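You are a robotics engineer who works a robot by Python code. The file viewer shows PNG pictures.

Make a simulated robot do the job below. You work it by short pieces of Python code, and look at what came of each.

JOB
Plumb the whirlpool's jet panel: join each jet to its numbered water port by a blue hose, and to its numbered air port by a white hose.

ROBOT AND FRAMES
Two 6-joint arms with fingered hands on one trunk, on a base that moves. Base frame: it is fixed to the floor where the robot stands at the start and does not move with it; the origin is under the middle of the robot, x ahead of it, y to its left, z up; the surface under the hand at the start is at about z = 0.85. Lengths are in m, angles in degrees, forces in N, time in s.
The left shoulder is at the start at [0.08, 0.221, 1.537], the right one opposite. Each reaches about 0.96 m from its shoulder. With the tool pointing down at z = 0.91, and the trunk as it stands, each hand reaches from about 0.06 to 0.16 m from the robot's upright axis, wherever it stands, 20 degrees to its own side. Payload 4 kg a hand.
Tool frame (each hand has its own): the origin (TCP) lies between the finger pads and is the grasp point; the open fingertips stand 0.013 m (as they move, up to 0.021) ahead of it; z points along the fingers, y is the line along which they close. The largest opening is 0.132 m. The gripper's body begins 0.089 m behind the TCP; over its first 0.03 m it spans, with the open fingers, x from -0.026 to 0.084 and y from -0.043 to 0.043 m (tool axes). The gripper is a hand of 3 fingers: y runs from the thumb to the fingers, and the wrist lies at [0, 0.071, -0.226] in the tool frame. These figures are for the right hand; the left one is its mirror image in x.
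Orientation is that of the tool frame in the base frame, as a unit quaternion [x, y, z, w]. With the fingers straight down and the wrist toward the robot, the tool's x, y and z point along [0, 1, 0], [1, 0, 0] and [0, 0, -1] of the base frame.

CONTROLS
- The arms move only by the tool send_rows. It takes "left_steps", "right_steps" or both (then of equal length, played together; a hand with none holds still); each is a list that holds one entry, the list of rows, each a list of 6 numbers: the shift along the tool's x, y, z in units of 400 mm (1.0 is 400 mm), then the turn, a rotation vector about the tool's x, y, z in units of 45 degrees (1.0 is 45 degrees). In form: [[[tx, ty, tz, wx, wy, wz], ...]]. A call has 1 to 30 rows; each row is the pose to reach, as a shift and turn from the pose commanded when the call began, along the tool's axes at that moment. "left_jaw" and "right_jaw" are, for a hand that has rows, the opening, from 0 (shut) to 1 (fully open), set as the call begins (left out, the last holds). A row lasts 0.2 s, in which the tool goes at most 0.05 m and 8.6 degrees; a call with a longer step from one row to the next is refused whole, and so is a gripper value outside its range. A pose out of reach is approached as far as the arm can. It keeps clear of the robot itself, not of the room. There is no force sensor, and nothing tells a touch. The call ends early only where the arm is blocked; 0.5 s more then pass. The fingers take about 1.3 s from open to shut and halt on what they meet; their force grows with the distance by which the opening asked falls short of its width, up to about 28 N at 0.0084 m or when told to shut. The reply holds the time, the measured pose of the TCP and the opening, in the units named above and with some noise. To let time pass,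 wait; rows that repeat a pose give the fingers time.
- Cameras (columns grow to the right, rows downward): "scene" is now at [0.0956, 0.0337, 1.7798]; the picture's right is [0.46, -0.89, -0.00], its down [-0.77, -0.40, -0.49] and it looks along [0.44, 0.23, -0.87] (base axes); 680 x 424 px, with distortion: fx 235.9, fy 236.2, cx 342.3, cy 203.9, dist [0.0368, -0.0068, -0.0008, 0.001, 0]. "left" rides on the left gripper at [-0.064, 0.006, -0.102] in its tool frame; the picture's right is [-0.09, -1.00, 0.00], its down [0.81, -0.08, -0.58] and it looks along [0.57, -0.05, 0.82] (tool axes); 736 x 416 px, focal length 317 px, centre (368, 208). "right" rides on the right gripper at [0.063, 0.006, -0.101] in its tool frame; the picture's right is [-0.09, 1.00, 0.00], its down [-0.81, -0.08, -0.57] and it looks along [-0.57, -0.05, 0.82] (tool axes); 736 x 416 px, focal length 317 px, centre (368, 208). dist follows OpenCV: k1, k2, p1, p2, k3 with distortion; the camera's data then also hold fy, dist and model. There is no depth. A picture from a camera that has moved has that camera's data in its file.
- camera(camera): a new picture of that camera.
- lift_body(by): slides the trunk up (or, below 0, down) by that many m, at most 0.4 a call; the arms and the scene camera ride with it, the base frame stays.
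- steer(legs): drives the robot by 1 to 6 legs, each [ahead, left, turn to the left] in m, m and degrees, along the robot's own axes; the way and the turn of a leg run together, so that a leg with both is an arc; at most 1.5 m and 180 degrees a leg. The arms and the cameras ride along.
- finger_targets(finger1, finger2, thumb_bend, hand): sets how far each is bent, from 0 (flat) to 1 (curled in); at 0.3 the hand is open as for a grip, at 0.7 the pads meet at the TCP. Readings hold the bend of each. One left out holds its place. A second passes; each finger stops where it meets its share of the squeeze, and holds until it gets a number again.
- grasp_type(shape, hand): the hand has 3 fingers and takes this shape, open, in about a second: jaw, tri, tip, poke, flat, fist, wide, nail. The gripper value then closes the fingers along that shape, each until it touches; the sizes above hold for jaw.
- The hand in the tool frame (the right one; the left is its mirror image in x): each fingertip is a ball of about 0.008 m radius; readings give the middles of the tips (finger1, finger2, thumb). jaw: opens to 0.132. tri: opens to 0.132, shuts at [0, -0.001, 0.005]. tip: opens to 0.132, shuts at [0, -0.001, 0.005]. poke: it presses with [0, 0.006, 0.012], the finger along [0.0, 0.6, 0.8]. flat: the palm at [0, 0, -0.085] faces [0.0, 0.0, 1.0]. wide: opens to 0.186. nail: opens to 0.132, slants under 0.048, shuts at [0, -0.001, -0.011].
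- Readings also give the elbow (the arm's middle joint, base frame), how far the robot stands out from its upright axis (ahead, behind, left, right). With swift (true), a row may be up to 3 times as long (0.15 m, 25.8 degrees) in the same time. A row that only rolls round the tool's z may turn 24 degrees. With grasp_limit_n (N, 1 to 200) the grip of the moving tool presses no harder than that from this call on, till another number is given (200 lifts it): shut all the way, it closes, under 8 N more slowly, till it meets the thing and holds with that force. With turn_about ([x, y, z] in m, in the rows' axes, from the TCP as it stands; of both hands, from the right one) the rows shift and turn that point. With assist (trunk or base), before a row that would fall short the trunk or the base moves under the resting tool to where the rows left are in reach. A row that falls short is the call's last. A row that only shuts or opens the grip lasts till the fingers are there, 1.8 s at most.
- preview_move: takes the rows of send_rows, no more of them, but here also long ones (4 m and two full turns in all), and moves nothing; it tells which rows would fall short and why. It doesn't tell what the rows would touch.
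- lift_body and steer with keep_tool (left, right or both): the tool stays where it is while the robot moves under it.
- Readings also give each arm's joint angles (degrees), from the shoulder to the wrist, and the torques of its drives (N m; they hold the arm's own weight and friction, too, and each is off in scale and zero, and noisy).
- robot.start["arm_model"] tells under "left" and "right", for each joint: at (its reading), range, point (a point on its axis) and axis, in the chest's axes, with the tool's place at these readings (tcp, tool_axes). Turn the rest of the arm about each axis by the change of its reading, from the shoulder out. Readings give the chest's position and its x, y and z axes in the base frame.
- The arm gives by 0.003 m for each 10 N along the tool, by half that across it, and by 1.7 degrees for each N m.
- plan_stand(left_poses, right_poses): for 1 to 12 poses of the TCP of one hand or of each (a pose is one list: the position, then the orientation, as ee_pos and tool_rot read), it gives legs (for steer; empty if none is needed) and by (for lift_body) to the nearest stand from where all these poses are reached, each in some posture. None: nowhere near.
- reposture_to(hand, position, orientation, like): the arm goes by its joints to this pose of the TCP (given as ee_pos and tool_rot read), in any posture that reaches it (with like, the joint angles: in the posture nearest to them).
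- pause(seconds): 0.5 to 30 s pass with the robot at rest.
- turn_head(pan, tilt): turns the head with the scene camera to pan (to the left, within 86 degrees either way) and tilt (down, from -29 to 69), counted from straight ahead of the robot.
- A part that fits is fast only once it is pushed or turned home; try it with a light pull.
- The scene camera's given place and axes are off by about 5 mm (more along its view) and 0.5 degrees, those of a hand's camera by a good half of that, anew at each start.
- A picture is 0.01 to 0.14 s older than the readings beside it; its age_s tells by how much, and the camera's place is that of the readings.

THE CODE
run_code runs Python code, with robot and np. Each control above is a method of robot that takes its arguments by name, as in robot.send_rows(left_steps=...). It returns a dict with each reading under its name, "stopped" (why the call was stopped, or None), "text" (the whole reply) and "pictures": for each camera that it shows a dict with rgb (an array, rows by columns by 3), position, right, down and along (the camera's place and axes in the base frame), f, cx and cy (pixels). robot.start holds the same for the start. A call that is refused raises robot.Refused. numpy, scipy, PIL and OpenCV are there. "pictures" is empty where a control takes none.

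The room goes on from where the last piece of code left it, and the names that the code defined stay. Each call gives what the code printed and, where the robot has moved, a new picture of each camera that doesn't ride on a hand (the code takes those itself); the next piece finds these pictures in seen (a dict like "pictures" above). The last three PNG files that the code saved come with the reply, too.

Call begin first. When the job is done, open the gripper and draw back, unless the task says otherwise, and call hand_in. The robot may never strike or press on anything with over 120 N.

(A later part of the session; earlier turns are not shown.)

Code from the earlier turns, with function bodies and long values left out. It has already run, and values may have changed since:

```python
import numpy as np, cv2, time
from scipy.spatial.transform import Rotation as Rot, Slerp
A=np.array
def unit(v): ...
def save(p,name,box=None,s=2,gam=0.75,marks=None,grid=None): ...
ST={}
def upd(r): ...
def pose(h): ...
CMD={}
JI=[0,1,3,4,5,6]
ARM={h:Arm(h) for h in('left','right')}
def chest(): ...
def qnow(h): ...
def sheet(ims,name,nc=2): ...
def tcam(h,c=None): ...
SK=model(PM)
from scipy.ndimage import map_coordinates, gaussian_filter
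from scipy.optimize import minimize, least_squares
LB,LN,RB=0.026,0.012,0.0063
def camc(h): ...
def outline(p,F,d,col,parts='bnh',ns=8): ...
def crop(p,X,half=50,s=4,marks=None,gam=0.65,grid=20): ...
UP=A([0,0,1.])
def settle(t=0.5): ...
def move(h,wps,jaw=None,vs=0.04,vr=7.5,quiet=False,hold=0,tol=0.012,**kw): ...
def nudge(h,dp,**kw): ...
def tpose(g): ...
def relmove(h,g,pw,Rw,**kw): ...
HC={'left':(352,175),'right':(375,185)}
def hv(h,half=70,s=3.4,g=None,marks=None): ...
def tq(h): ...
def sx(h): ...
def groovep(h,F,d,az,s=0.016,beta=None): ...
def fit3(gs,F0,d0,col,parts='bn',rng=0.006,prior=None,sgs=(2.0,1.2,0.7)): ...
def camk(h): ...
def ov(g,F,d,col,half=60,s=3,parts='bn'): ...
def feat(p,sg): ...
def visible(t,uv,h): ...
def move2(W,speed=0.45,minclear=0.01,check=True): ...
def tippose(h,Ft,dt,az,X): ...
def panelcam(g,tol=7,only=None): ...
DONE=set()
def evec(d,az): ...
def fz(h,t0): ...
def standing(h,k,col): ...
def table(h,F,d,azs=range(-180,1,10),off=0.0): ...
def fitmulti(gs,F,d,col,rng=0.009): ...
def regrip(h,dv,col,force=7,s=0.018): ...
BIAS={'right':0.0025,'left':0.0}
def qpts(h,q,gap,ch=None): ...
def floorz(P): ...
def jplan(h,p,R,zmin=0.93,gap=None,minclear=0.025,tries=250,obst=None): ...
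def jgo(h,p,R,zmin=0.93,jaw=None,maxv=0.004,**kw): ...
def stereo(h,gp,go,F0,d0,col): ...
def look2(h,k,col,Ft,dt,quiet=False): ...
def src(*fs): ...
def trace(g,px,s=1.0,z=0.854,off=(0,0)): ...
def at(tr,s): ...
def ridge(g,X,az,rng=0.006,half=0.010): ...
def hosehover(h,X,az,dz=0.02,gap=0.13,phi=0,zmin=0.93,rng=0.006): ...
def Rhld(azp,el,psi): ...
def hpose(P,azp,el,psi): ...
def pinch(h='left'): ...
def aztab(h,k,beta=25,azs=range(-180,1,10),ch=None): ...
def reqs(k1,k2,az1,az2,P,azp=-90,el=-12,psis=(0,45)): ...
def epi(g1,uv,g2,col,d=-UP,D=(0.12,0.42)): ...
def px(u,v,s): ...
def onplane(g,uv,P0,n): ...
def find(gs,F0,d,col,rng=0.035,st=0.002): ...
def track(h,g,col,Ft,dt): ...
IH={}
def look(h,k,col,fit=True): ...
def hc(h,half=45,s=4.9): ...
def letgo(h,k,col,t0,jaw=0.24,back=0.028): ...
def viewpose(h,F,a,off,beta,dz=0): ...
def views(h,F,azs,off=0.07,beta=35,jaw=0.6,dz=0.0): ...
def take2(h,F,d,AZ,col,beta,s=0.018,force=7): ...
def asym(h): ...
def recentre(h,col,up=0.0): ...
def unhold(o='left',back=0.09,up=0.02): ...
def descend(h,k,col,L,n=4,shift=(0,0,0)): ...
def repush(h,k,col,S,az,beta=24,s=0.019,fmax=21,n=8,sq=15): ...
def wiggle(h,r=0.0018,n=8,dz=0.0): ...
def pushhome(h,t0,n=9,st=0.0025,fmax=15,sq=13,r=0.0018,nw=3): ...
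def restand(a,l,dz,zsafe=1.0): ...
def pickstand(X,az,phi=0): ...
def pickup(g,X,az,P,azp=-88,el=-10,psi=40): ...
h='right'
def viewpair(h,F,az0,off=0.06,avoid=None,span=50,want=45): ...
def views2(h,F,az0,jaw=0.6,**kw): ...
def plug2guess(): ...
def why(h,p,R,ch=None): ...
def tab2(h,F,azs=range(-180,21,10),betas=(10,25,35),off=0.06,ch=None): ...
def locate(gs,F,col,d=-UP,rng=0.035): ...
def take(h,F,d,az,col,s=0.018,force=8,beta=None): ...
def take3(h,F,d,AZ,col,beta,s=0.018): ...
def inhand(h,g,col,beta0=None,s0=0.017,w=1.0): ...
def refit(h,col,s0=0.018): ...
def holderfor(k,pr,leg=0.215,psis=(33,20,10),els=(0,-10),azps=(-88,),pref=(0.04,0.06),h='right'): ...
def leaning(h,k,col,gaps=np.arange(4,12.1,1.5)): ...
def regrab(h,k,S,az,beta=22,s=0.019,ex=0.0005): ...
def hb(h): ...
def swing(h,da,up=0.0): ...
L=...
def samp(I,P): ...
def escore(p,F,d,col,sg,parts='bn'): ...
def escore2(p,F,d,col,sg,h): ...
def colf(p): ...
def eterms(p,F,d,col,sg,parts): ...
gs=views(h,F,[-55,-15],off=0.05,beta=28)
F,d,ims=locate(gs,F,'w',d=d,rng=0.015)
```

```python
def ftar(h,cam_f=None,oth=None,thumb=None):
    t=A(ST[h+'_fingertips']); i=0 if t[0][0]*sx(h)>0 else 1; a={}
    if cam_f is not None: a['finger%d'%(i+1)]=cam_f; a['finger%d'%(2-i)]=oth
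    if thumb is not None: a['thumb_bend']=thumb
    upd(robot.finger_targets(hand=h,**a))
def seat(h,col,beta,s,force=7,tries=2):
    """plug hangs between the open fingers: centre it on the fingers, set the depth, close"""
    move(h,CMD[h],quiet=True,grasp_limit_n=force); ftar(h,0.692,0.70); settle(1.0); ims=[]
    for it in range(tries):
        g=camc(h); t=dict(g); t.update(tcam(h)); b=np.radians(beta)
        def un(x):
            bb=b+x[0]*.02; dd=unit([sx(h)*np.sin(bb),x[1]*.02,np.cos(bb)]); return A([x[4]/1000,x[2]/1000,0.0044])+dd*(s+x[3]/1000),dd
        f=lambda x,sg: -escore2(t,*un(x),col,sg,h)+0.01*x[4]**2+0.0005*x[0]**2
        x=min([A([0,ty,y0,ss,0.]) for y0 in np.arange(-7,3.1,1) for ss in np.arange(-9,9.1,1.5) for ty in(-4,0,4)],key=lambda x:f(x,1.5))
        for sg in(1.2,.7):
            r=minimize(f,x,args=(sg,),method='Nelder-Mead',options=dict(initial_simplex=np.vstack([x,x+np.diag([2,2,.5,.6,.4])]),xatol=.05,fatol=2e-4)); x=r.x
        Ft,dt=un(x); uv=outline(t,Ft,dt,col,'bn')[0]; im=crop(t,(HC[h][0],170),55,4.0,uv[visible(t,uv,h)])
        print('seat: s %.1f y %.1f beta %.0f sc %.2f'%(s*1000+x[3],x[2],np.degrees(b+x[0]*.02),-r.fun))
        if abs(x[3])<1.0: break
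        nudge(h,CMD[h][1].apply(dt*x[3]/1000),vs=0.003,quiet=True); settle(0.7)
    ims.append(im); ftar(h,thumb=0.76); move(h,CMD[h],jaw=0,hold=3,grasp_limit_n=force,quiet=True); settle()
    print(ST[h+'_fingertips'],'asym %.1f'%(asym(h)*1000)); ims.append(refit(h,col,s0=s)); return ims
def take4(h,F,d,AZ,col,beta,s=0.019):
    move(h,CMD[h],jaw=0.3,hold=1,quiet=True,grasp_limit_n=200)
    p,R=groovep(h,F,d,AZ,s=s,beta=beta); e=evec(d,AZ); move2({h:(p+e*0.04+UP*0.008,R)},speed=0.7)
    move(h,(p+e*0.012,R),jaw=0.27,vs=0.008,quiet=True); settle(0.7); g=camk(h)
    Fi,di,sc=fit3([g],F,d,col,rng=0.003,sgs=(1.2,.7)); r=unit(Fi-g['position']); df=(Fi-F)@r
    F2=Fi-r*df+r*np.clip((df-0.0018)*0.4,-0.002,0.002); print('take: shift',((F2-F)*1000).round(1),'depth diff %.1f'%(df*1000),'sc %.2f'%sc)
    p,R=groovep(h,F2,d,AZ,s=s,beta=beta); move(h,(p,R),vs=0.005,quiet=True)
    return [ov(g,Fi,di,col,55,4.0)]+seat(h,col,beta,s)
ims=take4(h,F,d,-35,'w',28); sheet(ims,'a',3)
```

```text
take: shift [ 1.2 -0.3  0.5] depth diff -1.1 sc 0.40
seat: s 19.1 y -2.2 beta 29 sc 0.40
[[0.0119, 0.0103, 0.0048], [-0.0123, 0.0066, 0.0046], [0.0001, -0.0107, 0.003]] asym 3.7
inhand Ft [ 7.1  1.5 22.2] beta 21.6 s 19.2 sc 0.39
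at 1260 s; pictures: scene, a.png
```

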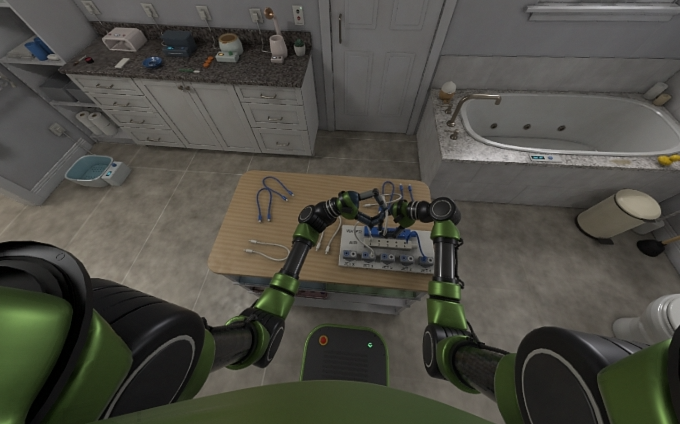

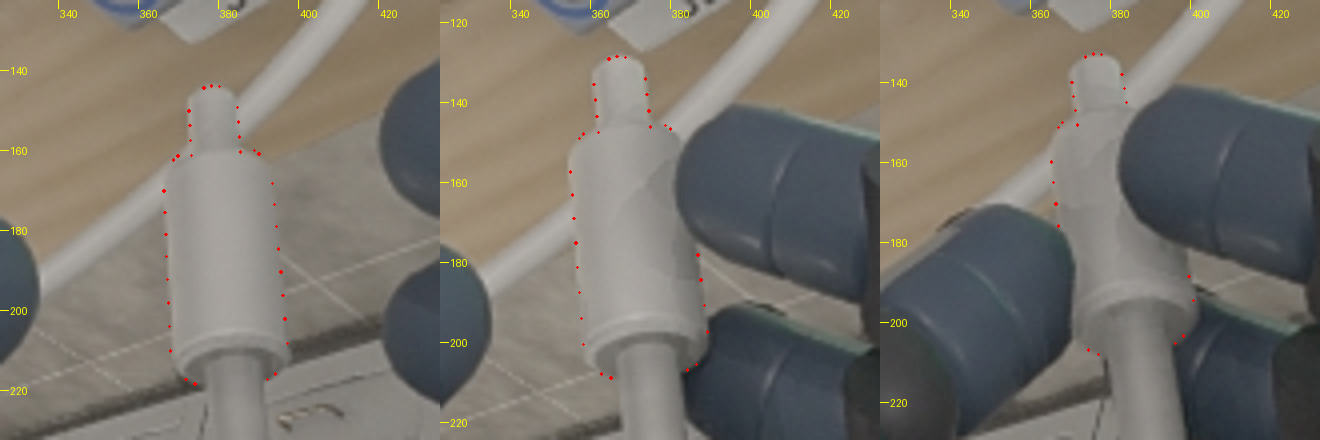

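```python
def setbias(h): BIAS[h]=float(np.clip(0.0012+0.45*asym(h),0.0,0.0035))
def rayoff(L,k,height):
    r=unit(L['gp']['position']-SK[k]); return r*height/r[2]
def servo2(h,k,L,off,rot=True,vs=0.004):
    p0,R0=CMD[h]; tipc=p0+R0.apply(L['Ft']+L['dt']*LN); R=R0
    if rot: R=Rot.from_rotvec(np.cross(L['d'],-UP))*R0
    tipn=tipc+(SK[k]+off-L['tip']); move(h,(tipn-R.apply(L['Ft']+L['dt']*LN),R),vs=vs,vr=3,quiet=True); settle()
def lineup(h,k,col):
    setbias(h); L=look(h,k,col); ims=[L['im']]; servo2(h,k,L,UP*0.008); setbias(h); L=look(h,k,col); ims.append(L['im']); print('asym %.1f'%(asym(h)*1000)); return L,ims
k='J5w'; AZ=-28
pr=tippose(h,*IH[h],AZ,SK[k]+UP*0.02); pl=holderfor(k,pr,leg=0.21,pref=(-0.03,0.06))
move2({h:[(pr[0]+UP*0.09,pr[1]),pr],'left':[(pl[0]+UP*0.08,pl[1]),pl]},speed=0.45); settle(0.7)
L,ims=lineup(h,k,'w'); sheet(ims,'a',2)
```

```text
holder [ -0.04    0.06    0.197  20.      0.    -88.     24.857   0.061]
J5w n=8 tip [ 0.6  2.1 23.3] tilt [0.5 2.7] beta 21.1 Ft [ 6.9  1.1 22. ] sc 0.47
J5w n=7 tip [-0.6 -0.   7.6] tilt [-0.8  0.3] beta 20.2 Ft [ 6.6  1.  22.1] sc 0.48
asym 3.8
at 1266 s; pictures: scene, a.png
```

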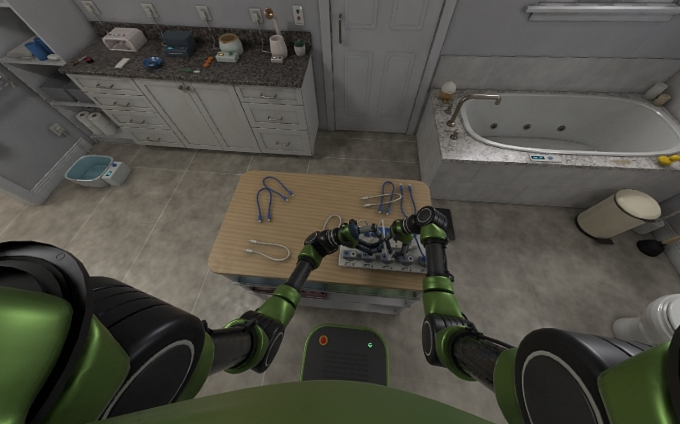

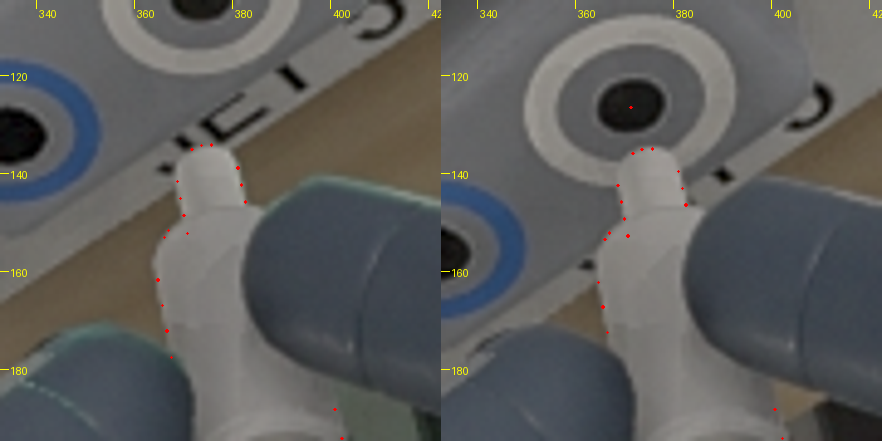

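```python
def enter(h,k,col,L):
    servo2(h,k,L,rayoff(L,k,0.003),rot=False); L=look(h,k,col); ims=[L['im']]; t0=tq(h)
    servo2(h,k,L,rayoff(L,k,0.001),rot=False,vs=0.002); L=look(h,k,col,fit=False); ims.append(L['im']); fs=[fz(h,t0)]
    tgt=rayoff(L,k,-0.0012); dp=SK[k]+tgt-L['tip']
    if np.linalg.norm(dp+rayoff(L,k,0.0022))>0.0025: dp=-rayoff(L,k,0.0022)
    nudge(h,dp,vs=0.002,quiet=True); settle(); fs.append(fz(h,t0)); ims.append(hc(h))
    nudge(h,[0,0,-0.0018],vs=0.002,quiet=True); settle(); fs.append(fz(h,t0)); ims.append(hc(h))
    if fs[-1]<3.5:
        nudge(h,[-tgt[0]*.7,-tgt[1]*.7,-0.002],vs=0.002,quiet=True); settle(); fs.append(fz(h,t0)); ims.append(hc(h))
    print('forces',np.round(fs,1)); return t0,ims
t0,ims=enter(h,k,'w',L); sheet(ims,'a',3)
```

```text
J5w n=7 (target unseen) tip [ 2.6 -1.2  3.2] tilt [-0.1  0. ] beta 21.0 Ft [ 6.8  1.1 22. ] sc 0.48
J5w n=7 (target unseen) tip [ 0.8 -0.1  1.3] tilt [-0.1  0. ] beta 21.0 Ft [ 6.8  1.1 22. ] sc 0.00
forces [-0.3 -0.7  1.6  1.2]
at 1272 s; pictures: scene, a.png
```

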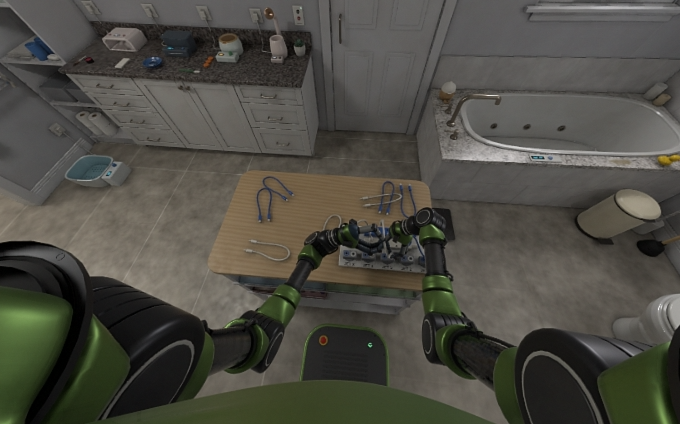

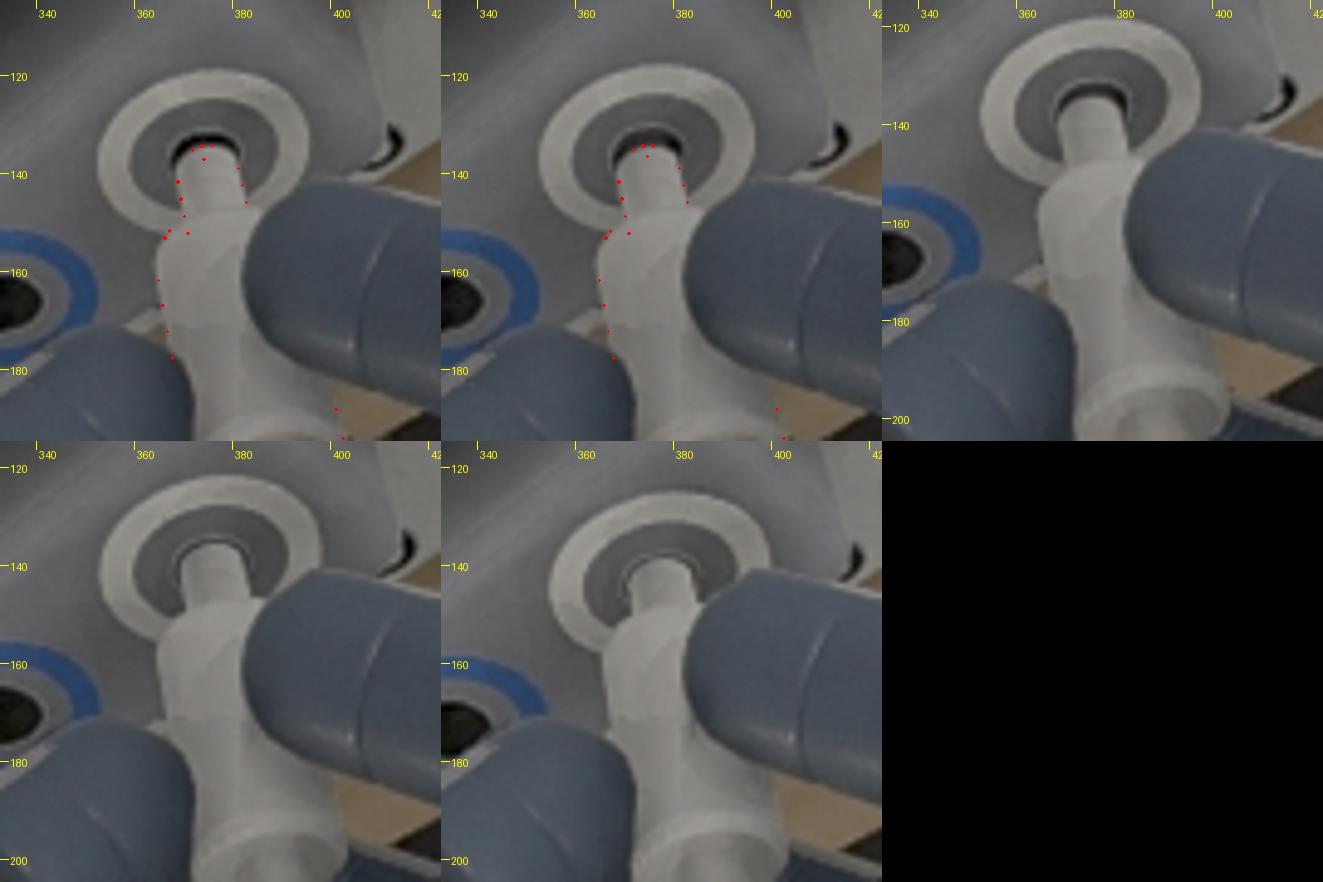

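```python
def finish(h,k,col,t0,fmax=17):
    nudge(h,[0,0,-0.002],vs=0.002,quiet=True)
    ims,f=pushhome(h,t0,n=10,fmax=fmax,r=0.0015); S,i2=letgo(h,k,col,t0)
    sheet([i.resize((330,330)) for i in ims[-6:]+i2],'a',4); return S
S=finish(h,k,'w',t0)
```

```text
push forces [4.7, 7.0, 9.2, 12.7, 'w12.5', 14.9, 'w12.7', 14.1, 'w12.2', 15.4, 'w16.4', 18.9, 'w18.1'] [[0.0118, 0.0098, 0.0042], [-0.0123, 0.0018, 0.0032], [0.0002, -0.0066, 0.0019]]
standing J5w n=6 gap 5.6 mm tilt [-2.6  0.1] off [-0.   0.1] sc 0.57
force before opening 6.3
at 1304 s; pictures: scene, a.png
```

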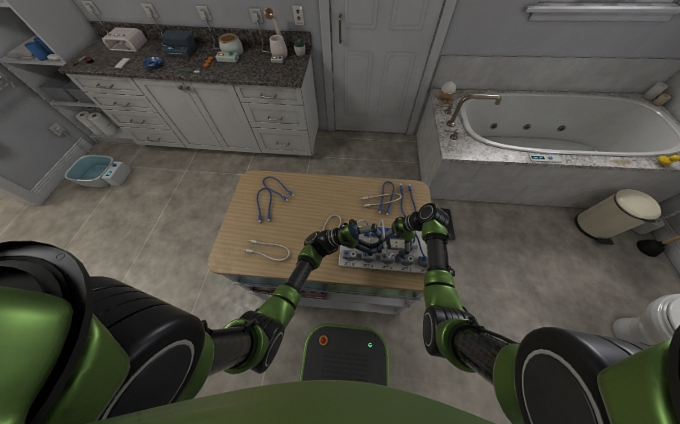

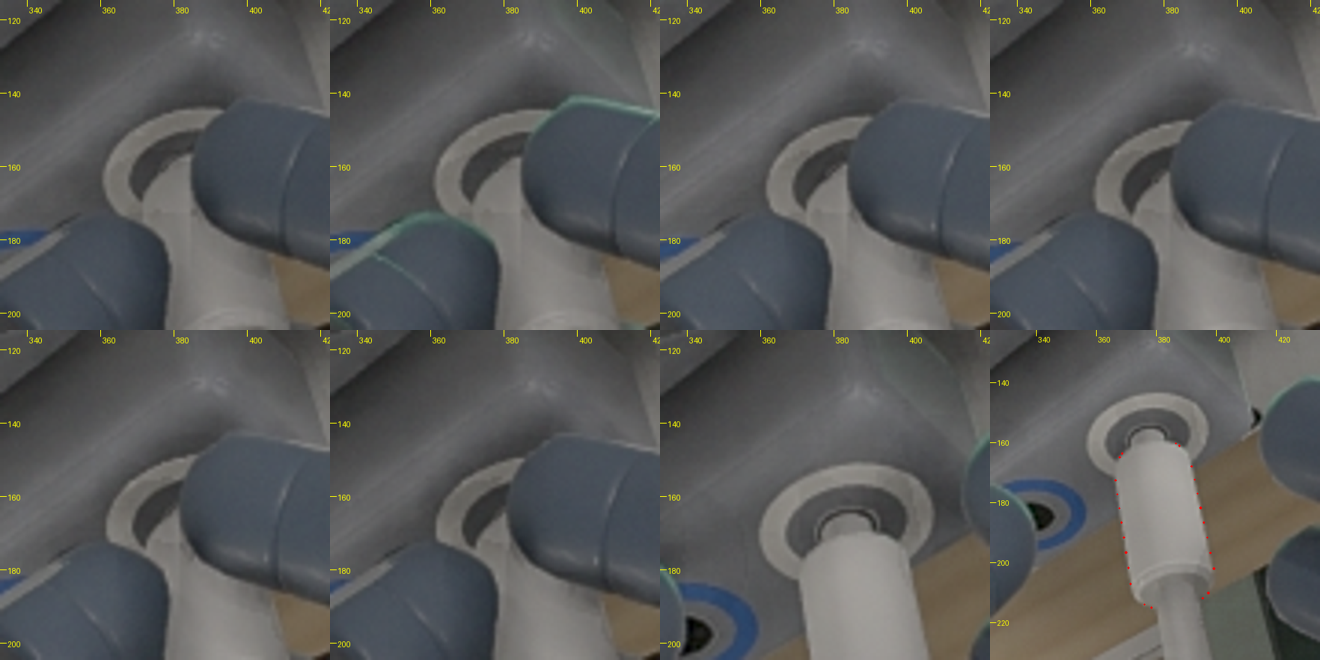

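```python
def backpush(h,k,col,S,az,beta=5,fmax=24,sq=12,n=10):
    F=SK[k]+UP*S['gap']/1000; pw,Rw=groovep(h,F,-UP,az,s=0.0345,beta=beta); pw=pw+Rw.apply([0,0.002,0])
    tp,tR=tpose(S['gp']); p0,R0=CMD[h]; move2({h:(p0+R0.apply(tR.inv().apply(pw-tp)),R0*(tR.inv()*Rw))},speed=0.25); settle()
    g=camc(h); gp,o,e=panelcam(g)
    if len(o)>=2: relmove(h,gp,pw,Rw,vs=0.003,vr=2,quiet=True); settle()
    ims=[hc(h,55,4.0)]; move(h,CMD[h],jaw=0,hold=6,grasp_limit_n=sq,quiet=True); settle(); t0=tq(h); print(ST[h+'_fingertips']); fs=[]; ims.append(hc(h,55,4.0))
    for i in range(n):
        nudge(h,[0,0,-0.0025],vs=0.002,quiet=True); settle(); f=fz(h,t0); fs.append(round(f,1)); ims.append(hc(h,55,4.0))
        if f>fmax: break
    print('back push',fs,ST[h+'_fingertips']); S,i2=letgo(h,k,col,t0,back=0.012)
    sheet([i.resize((330,330)) for i in ims[:2]+ims[2:][-4:]+i2],'a',4); return S
S=backpush(h,k,'w',S,AZ)
```

```text
[[0.0117, 0.0008, 0.0047], [-0.0122, 0.0096, 0.0065], [0.0009, -0.0051, 0.0052]]
STOPPED None [0.0022 0.005  0.0124] [ 0.1944 -0.0996  0.0137]
right p [ 0.4373 -0.1008  0.9337] x [ 0.88 -0.47 -0.08] z [-0.07  0.04 -1.  ] gap 0.0002 q [0.6, -5.1, 0.0, 93.8, 36.8, -70.6, 119.4] t 1321.9
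Traceback (most recent call last):
  File "code192", line 13, in <module>
    S=backpush(h,k,'w',S,AZ)
  File "code192", line 9, in backpush
    nudge(h,[0,0,-0.0025],vs=0.002,quiet=True); settle(); f=fz(h,t0); fs.append(round(f,1)); ims.append(hc(h,55,4.0))
    ~~~~~^^^^^^^^^^^^^^^^^^^^^^^^^^^^^^^^^^^^^
  File "code30", line 5, in nudge
    return move(h,(CMD[h][0]+A(dp),CMD[h][1]),**kw)
Off: None
at 1322 s; pictures: scene
```

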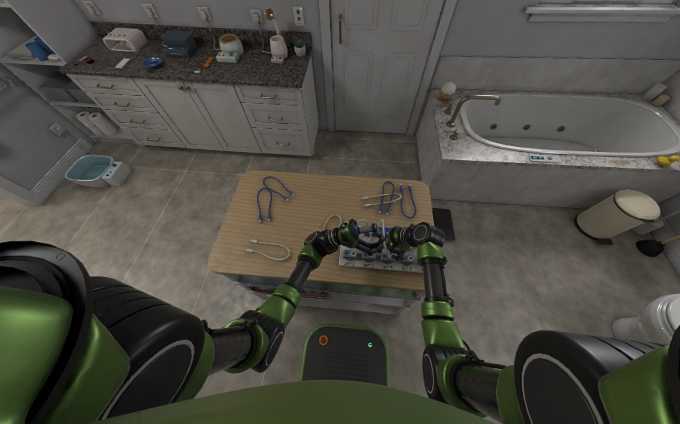

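```python
s_=open('/workdir/runs/start0/lib2.py').read(); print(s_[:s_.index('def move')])
print(CMD[h][0],pose(h)[0],fz(h,t0),ST['right_fingertips'],tq(h)-t0)
sheet([hc(h,60,4.0)],'a',1)
```

```text
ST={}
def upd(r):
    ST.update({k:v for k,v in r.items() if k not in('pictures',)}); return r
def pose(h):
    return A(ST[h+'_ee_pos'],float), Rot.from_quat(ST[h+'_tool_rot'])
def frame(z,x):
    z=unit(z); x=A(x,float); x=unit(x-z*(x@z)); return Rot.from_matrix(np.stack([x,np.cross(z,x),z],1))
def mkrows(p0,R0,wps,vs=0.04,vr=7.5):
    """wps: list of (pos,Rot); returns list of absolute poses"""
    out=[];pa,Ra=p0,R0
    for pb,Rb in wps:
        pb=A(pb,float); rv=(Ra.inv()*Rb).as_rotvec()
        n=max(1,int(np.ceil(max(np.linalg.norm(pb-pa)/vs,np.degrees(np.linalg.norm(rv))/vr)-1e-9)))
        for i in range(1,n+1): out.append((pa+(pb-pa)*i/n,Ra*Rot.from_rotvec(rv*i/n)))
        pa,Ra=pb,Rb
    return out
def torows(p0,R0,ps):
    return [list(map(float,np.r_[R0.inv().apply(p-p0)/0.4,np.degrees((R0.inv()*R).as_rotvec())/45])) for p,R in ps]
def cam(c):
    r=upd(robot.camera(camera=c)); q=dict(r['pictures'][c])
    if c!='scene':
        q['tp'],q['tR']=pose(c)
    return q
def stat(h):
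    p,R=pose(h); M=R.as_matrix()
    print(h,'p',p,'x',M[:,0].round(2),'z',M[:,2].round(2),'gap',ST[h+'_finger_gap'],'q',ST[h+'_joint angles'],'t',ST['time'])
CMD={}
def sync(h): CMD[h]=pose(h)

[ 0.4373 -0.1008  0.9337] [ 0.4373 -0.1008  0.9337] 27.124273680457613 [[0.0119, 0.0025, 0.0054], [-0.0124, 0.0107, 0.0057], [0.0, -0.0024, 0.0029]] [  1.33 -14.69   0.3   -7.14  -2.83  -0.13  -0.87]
at 1322 s; pictures: a.png
```

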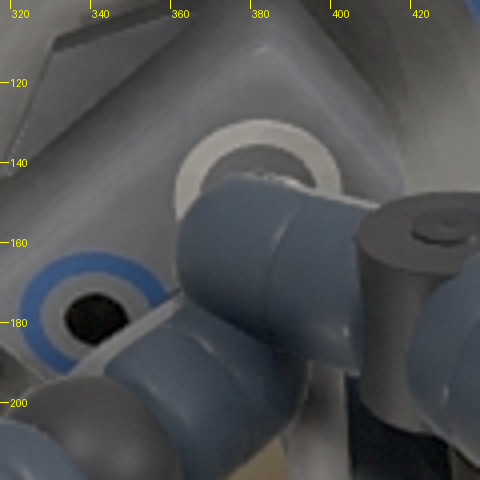

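```python
CMD[h]=(CMD[h][0]-A([0.0022,0.005,0.0124]),CMD[h][1])
def nudge(h,dp,**kw):
    kw.setdefault('tol',0.022); return move(h,(CMD[h][0]+A(dp),CMD[h][1]),**kw)
S,ims=letgo(h,k,'w',t0,back=0.012); sheet([i.resize((473,473)) for i in ims],'a',2); print(pose(h)[0]-CMD[h][0])
```

```text
standing J5w n=7 gap 5.4 mm tilt [1.2 0.1] off [ 0.  -0.3] sc 0.58
force before opening 14.5
[ 0.0007  0.0006 -0.0017]
at 1327 s; pictures: scene, a.png
```

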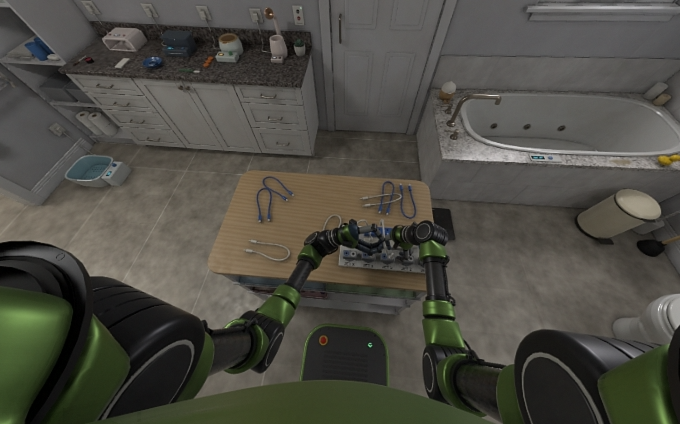

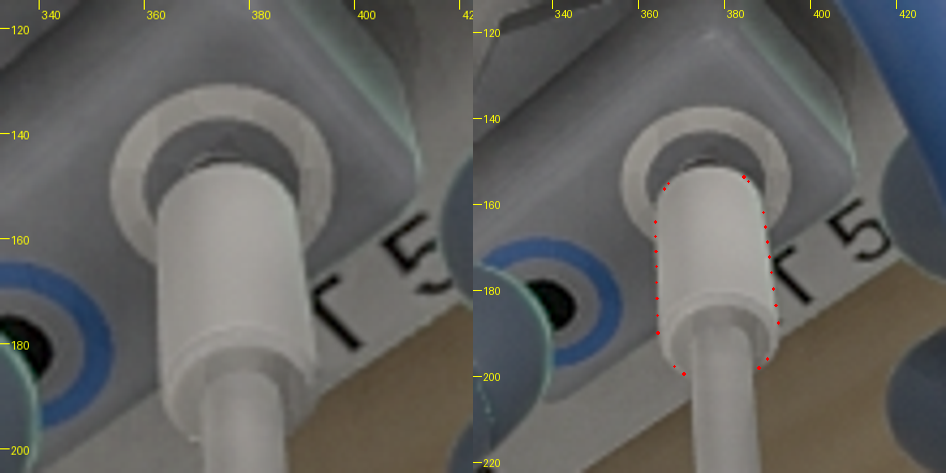

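```python
def force3(h,t0):
    c,C=chest(); p,R,axs,pts=ARM[h].fk(qnow(h),True); J=np.cross(axs,p-pts)@C.T
    dt_=(tq(h)-t0)[JI]; w=A([1,1,1.3,1.5,1.5,1.5]); F=-np.linalg.lstsq(J*w[:,None],dt_*w,rcond=None)[0]
    return F
def tofr(h,v):
    R=CMD[h][1]; e=R.apply([sx(h),0,0]); e[2]=0; e=unit(e); y=R.apply([0,1,0]); y[2]=0; y=unit(y); return A([v@e,v@y,v[2]])
F_=SK[k]+UP*S['gap']/1000; pw,Rw=groovep(h,F_,-UP,AZ,s=0.0345,beta=5); pw=pw+Rw.apply([0,0.000,0])
relmove(h,S['gp'],pw,Rw,vs=0.004,vr=2,quiet=True); settle(); ims=[hc(h,55,4.0)]
move(h,CMD[h],quiet=True,grasp_limit_n=12); ftar(h,0.715,0.715); ftar(h,thumb=0.78); settle(); t0=tq(h); l0=pose(h)[0]-CMD[h][0]; print(ST[h+'_fingertips']); ims.append(hc(h,55,4.0))
for i in range(5):
    nudge(h,[0,0,-0.0025],vs=0.002,quiet=True); settle(); f=fz(h,t0)
    print('fz %.1f'%f,'F(e,y,z)',tofr(h,force3(h,t0)).round(1),'lag',(tofr(h,pose(h)[0]-CMD[h][0]-l0)*1000).round(1),ST[h+'_fingertips']); ims.append(hc(h,55,4.0))
    if f>15: break
sheet([i.resize((330,330)) for i in ims],'a',4)
```

```text
[[0.012, 0.0056, 0.0043], [-0.0121, 0.0108, 0.0056], [-0.0005, -0.0058, 0.0027]]
fz 3.7 F(e,y,z) [-1.3  1.3  5.7] lag [-0.1  0.2  0.5] [[0.012, 0.0056, 0.0043], [-0.0121, 0.0108, 0.0056], [0.0, -0.0043, 0.0011]]
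fz 6.2 F(e,y,z) [-0.8  0.3  7.1] lag [-0.5 -0.2  3.9] [[0.012, 0.0056, 0.0043], [-0.0121, 0.0108, 0.0056], [0.0, -0.0043, 0.0011]]
fz 7.4 F(e,y,z) [-1.1  1.   9.1] lag [ 0.  -0.1  3.2] [[0.012, 0.0069, 0.0036], [-0.012, 0.0111, 0.0051], [-0.0003, -0.0033, -0.0002]]
fz 10.4 F(e,y,z) [-0.6 -0.6 10.5] lag [ 0.5 -1.2  4.9] [[0.012, 0.0069, 0.0036], [-0.0125, 0.0119, 0.0058], [-0.0002, -0.0019, -0.0008]]
fz 12.1 F(e,y,z) [-1.  -1.2 12.3] lag [-1.5 -0.2  5.6] [[0.012, 0.0069, 0.0036], [-0.012, 0.0128, 0.0062], [0.0003, -0.0016, -0.0012]]
at 1340 s; pictures: scene, a.png
```

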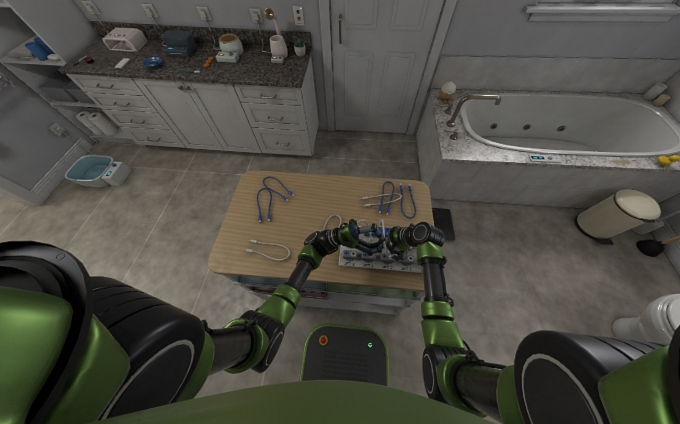

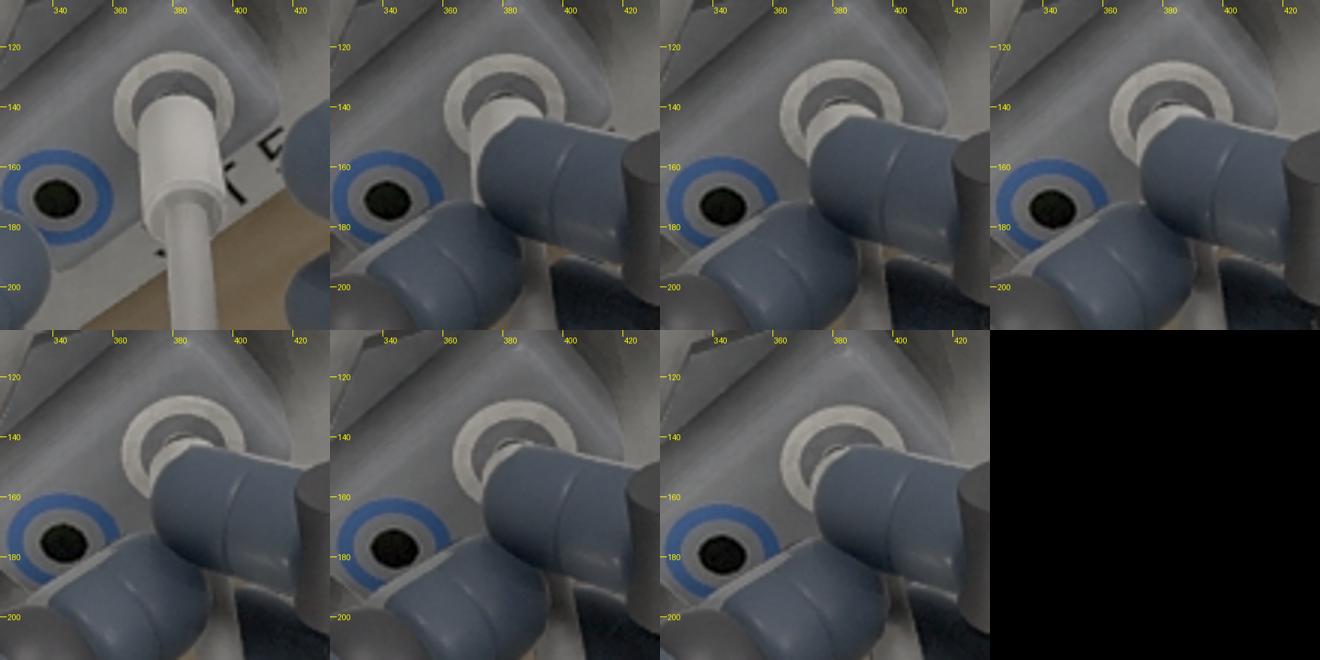

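```python
ims=[]
def rep(tag):
    f=fz(h,t0); print(tag,'fz %.1f'%f,'F',tofr(h,force3(h,t0)).round(1),'lag',(tofr(h,pose(h)[0]-CMD[h][0]-l0)*1000).round(1),'z %.1f'%((pose(h)[0][2]-SK[k][2])*1000),ST[h+'_fingertips']); return f
def wiggle(h,r=0.0018,n=8,dz=0.0):
    p,R=CMD[h]; e=R.apply([sx(h),0,0]); e[2]=0; e=unit(e); y=R.apply([0,1,0]); y[2]=0; y=unit(y)
    w=[(p-y*r*0.5,R)]+[(p+UP*dz*i/n+r*(-y*np.cos(t)+e*np.sin(t)),R) for i,t in enumerate(np.linspace(0,2*np.pi,n+1))]+[(p+UP*dz-y*r*0.4,R),(p+UP*dz,R)]
    move(h,w,quiet=True,tol=0.022); settle()
for i in range(4):
    nudge(h,[0,0,-0.0025],vs=0.002,quiet=True); settle(); rep('push'); ims.append(hc(h,40,4.1)); wiggle(h,0.0015); f=rep('wig '); ims.append(hc(h,40,4.1))
    if f>24: break
sheet(ims,'a',4)
```

```text
push fz 14.8 F [-1.3 -1.1 15.3] lag [-0.4 -1.5  7. ] z 35.6 [[0.012, 0.0069, 0.0036], [-0.012, 0.0128, 0.0062], [-0.0001, 0.0003, -0.0021]]
wig  fz 13.0 F [-0.8 -2.6 12. ] lag [ 0.  -1.3  4.7] z 33.3 [[0.0123, 0.0083, 0.0038], [-0.0121, 0.0139, 0.0059], [0.0002, 0.0017, -0.0023]]
push fz 12.9 F [-0.4 -1.2 12.5] lag [0.4 0.5 5.4] z 31.5 [[0.0118, 0.0069, 0.0039], [-0.0119, 0.0127, 0.0062], [-0.0002, 0.0009, -0.0034]]
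wig  fz 11.0 F [ 0.2 -3.5  8.5] lag [ 0.  -1.3  5.8] z 31.9 [[0.0127, 0.0084, 0.004], [-0.0122, 0.0137, 0.0059], [0.0004, 0.0023, -0.0032]]
push fz 14.6 F [-0.1 -1.8 13.5] lag [-0.7  0.2  7.5] z 31.1 [[0.0119, 0.0082, 0.0048], [-0.0122, 0.0137, 0.0059], [0.0004, 0.0023, -0.0032]]
wig  fz 14.1 F [ 0.6 -1.1 12.9] lag [-1.3 -0.1  7.3] z 30.9 [[0.0119, 0.0082, 0.0048], [-0.0113, 0.0138, 0.0056], [0.0004, 0.0023, -0.0032]]
push fz 19.4 F [ 0.3 -3.3 16.9] lag [-0.7 -0.7  9.1] z 30.2 [[0.012, 0.007, 0.0038], [-0.0113, 0.0138, 0.0056], [0.0004, 0.0023, -0.0032]]
wig  fz 20.5 F [ 1.2 -3.2 17.3] lag [ 0.1 -1.6  9.1] z 30.2 [[0.012, 0.0072, 0.0044], [-0.0113, 0.0138, 0.0056], [0.0004, 0.0023, -0.0032]]
at 1358 s; pictures: scene, a.png
```

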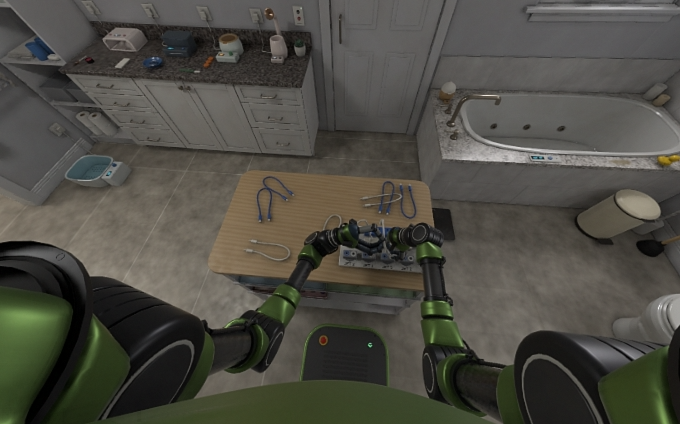

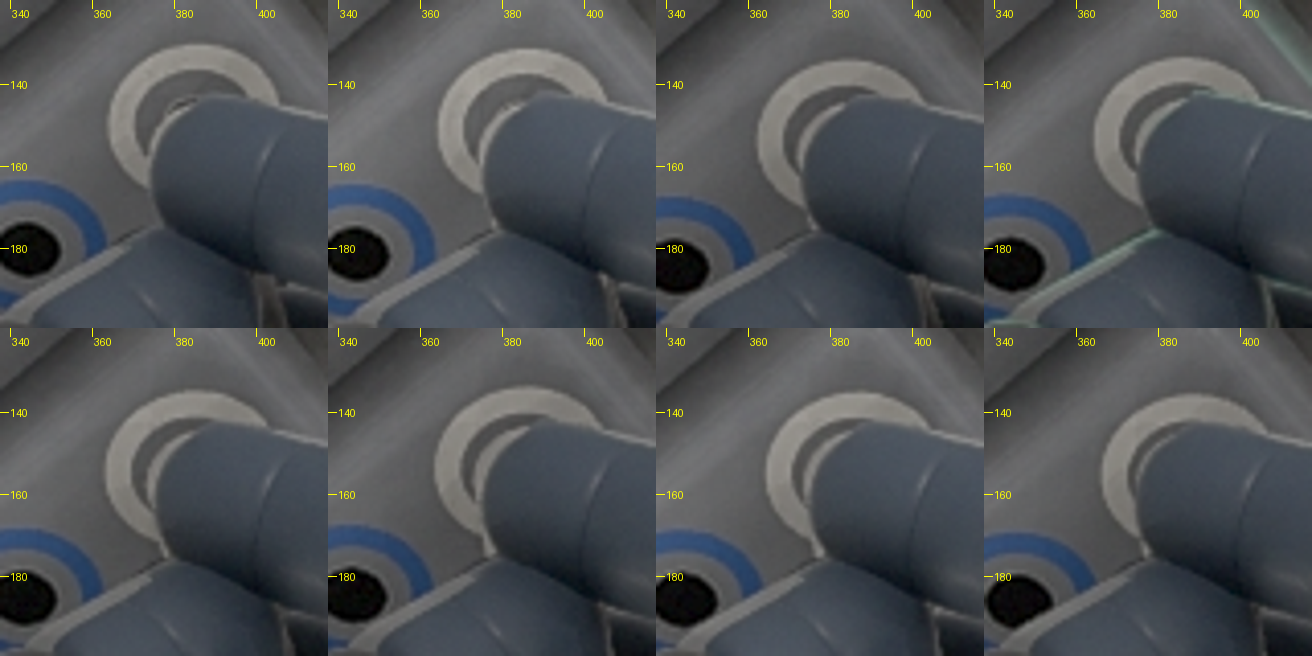

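```python
def letgo(h,k,col,t0,jaw=0.24,back=0.028):
    for i in range(2):
        f=fz(h,t0)
        if f>3: nudge(h,[0,0,(f-1)*0.00055],vs=0.003,quiet=True); settle()
    f2=fz(h,t0); move(h,CMD[h],jaw=jaw,hold=5,quiet=True,grasp_limit_n=200); settle(); i1=hc(h)
    e=CMD[h][1].apply([sx(h),0,0]); e[2]=0; e=unit(e)
    nudge(h,e*back*0.6+UP*back*0.8,vs=0.008,quiet=True); settle()
    S=standing(h,k,col); return S,[i1,S['im']]
S,ims=letgo(h,k,'w',t0,back=0.012); sheet([i.resize((473,473)) for i in ims],'a',2)
```

```text
standing J5w n=7 gap 0.7 mm tilt [ 3.9 -0.8] off [ 0.  -0.2] sc 0.56
at 1364 s; pictures: scene, a.png
```

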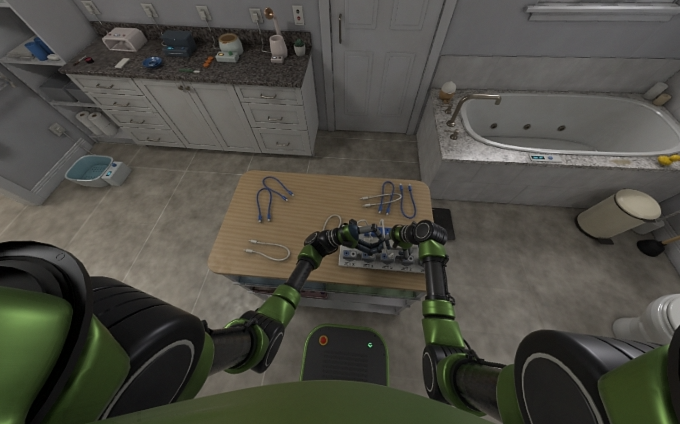

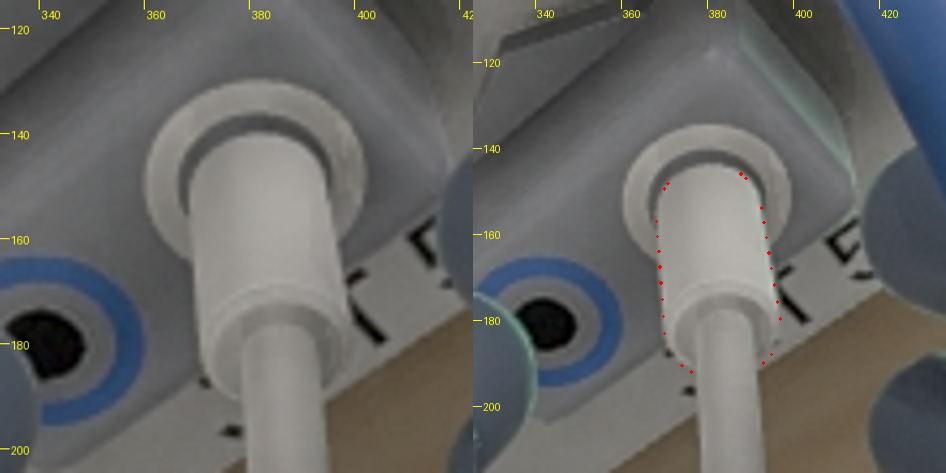

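```python
DONE.add('J5w')
def retreat(h,to=None):
    p0,R0=CMD[h]; e=R0.apply([sx(h),0,0]); e[2]=0; e=unit(e)
    W=[(p0+e*0.015+UP*0.04,R0),(p0+e*0.05+UP*0.12,R0),(p0+e*0.10+UP*0.16,R0)]
    move2({h:W},speed=0.5)
retreat(h)
move2({'left':hpose([0.43,-0.07,1.13],-88,0,20)},speed=0.35); settle(0.7)
Fg=pinch()+A([0.09,0.0,-0.075])
gs=views(h,Fg,[-10,-52],off=0.07,beta=28)
F,d,ims=locate(gs,Fg,'w'); sheet(ims,'a',2); save(gs[1],'b',s=1.3,grid=50); print(F-pinch()); table(h,F,d,range(-70,21,10))
```

```text
view az -10 beta 28 margin 9
view az -52 beta 28 margin 16
locate [ 0.5273 -0.0625  1.0711] [ 0.0122 -0.003  -0.9999] [np.float64(0.62), np.float64(0.43)]
[ 0.0973  0.0075 -0.0589]
az      -70  -60  -50  -40  -30  -20  -10    0   10   20
marg     -2    5   13   21   18   13    8    3   -1   -5
clear    35   38   42   47   53   54   47   41   36   30
marg      1    9   17   23   19   14   10    7    3    0
clear    56   65   75   83   89   89   81   71   60   49
at 1377 s; pictures: scene, a.png, b.png
```

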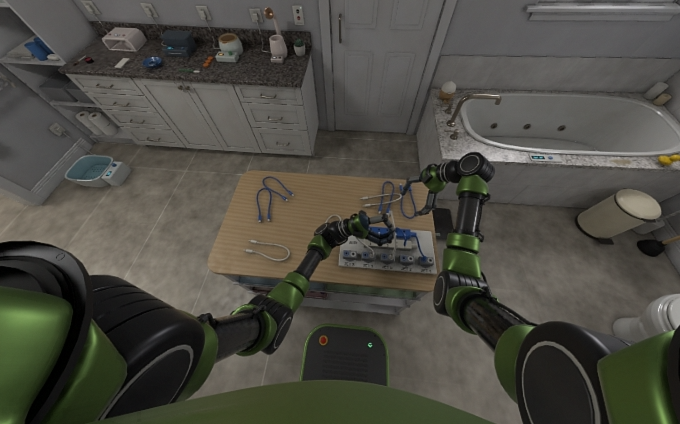

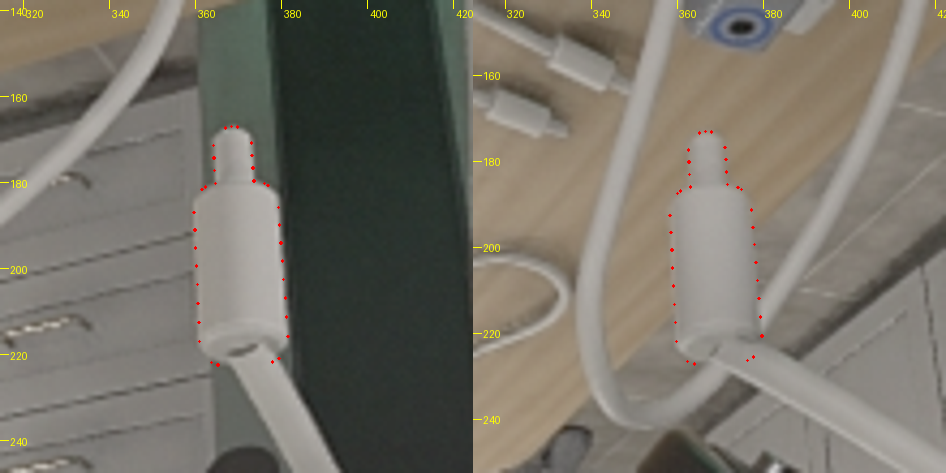

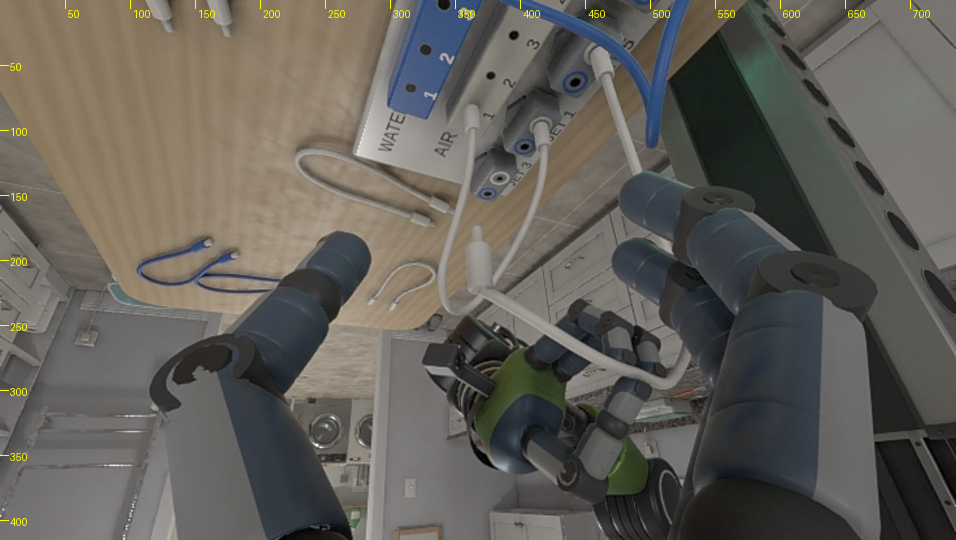

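```python
move2({'left':hpose([0.44,-0.075,1.125],-80,0,42)},speed=0.35); settle(1.0)
Fg=pinch()+A([0.075,0.015,-0.09])
gs=views(h,Fg,[-52,-10],off=0.06,beta=28)
F,d,ims=locate(gs,Fg,'w',rng=0.025); print(F-pinch()); table(h,F,d,range(-50,21,10))
ok=min(escore(g_,F,d,'w',.7) for g_ in gs)>0.35
if ok: ims+=take4(h,F,d,-20,'w',26)
sheet([i.resize((440,440)) for i in ims],'a',3)
```

```text
view az -52 beta 28 margin 17
view az -10 beta 28 margin 12
locate [ 0.5135 -0.0546  1.033 ] [ 0.0018  0.0136 -0.9999] [np.float64(0.5), np.float64(0.63)]
[ 0.0735  0.0204 -0.092 ]
az      -50  -40  -30  -20  -10    0   10   20
marg     17   24   22   17   12    7    2   -1
clear    28   36   44   50   47   41   35   27
marg     20   27   22   18   14   11    8    4
clear    62   70   78   85   83   73   63   52
take: shift [ 0.2 -0.1  0.5] depth diff 0.6 sc 0.42
seat: s 19.9 y -3.3 beta 25 sc 0.39
[[0.011, 0.009, 0.0053], [-0.012, 0.0046, 0.0065], [0.0002, -0.0125, 0.0042]] asym 4.4
inhand Ft [ 6.2  1.1 20.4] beta 22.3 s 17.1 sc 0.35
at 1396 s; pictures: scene, a.png
```

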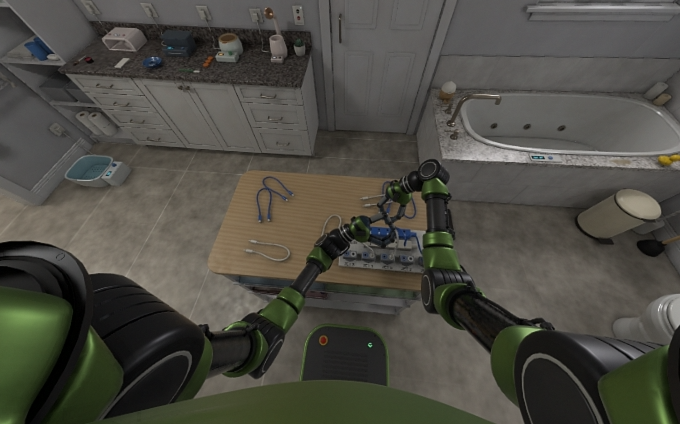

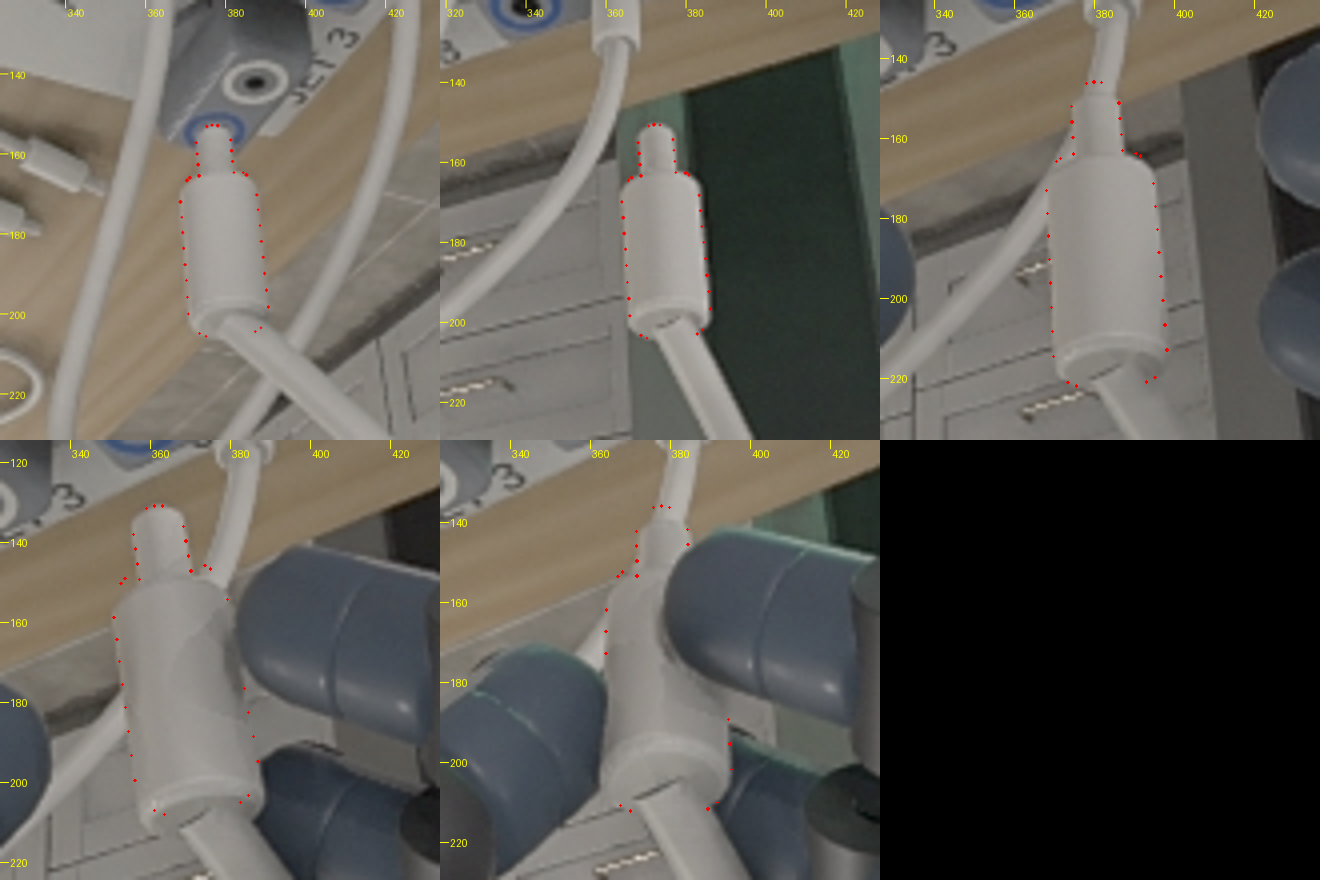

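```python
unhold(back=0.10,up=0.05)
k='A5'; AZ=-42; ims=[refit(h,'w')]
move2({h:[tippose(h,*IH[h],-30,SK[k]+A([0.035,0.02,0.125])),tippose(h,*IH[h],AZ,SK[k]+A([0.035,-0.035,0.09])),tippose(h,*IH[h],AZ,SK[k]+A([0.02,-0.025,0.035])),tippose(h,*IH[h],AZ,SK[k]+UP*0.018)]},speed=0.45); settle(0.7)
L,i2=lineup(h,k,'w'); sheet([i.resize((440,440)) for i in ims+i2],'a',3); save(L['gp'],'b',s=1.2)
```

```text
inhand Ft [ 0.4 -1.3 22.5] beta 0.9 s 17.9 sc 0.34
A5 n=6 tip [-2.2 -0.4 20.6] tilt [-3.5 -1.9] beta -0.5 Ft [-0.   0.4 22.1] sc 0.25
A5 n=4 (target unseen) tip [0.1 1.  7.3] tilt [-1.2  0.9] beta -1.5 Ft [-0.4  0.4 22.5] sc 0.26
asym 0.5
at 1408 s; pictures: scene, a.png, b.png
```

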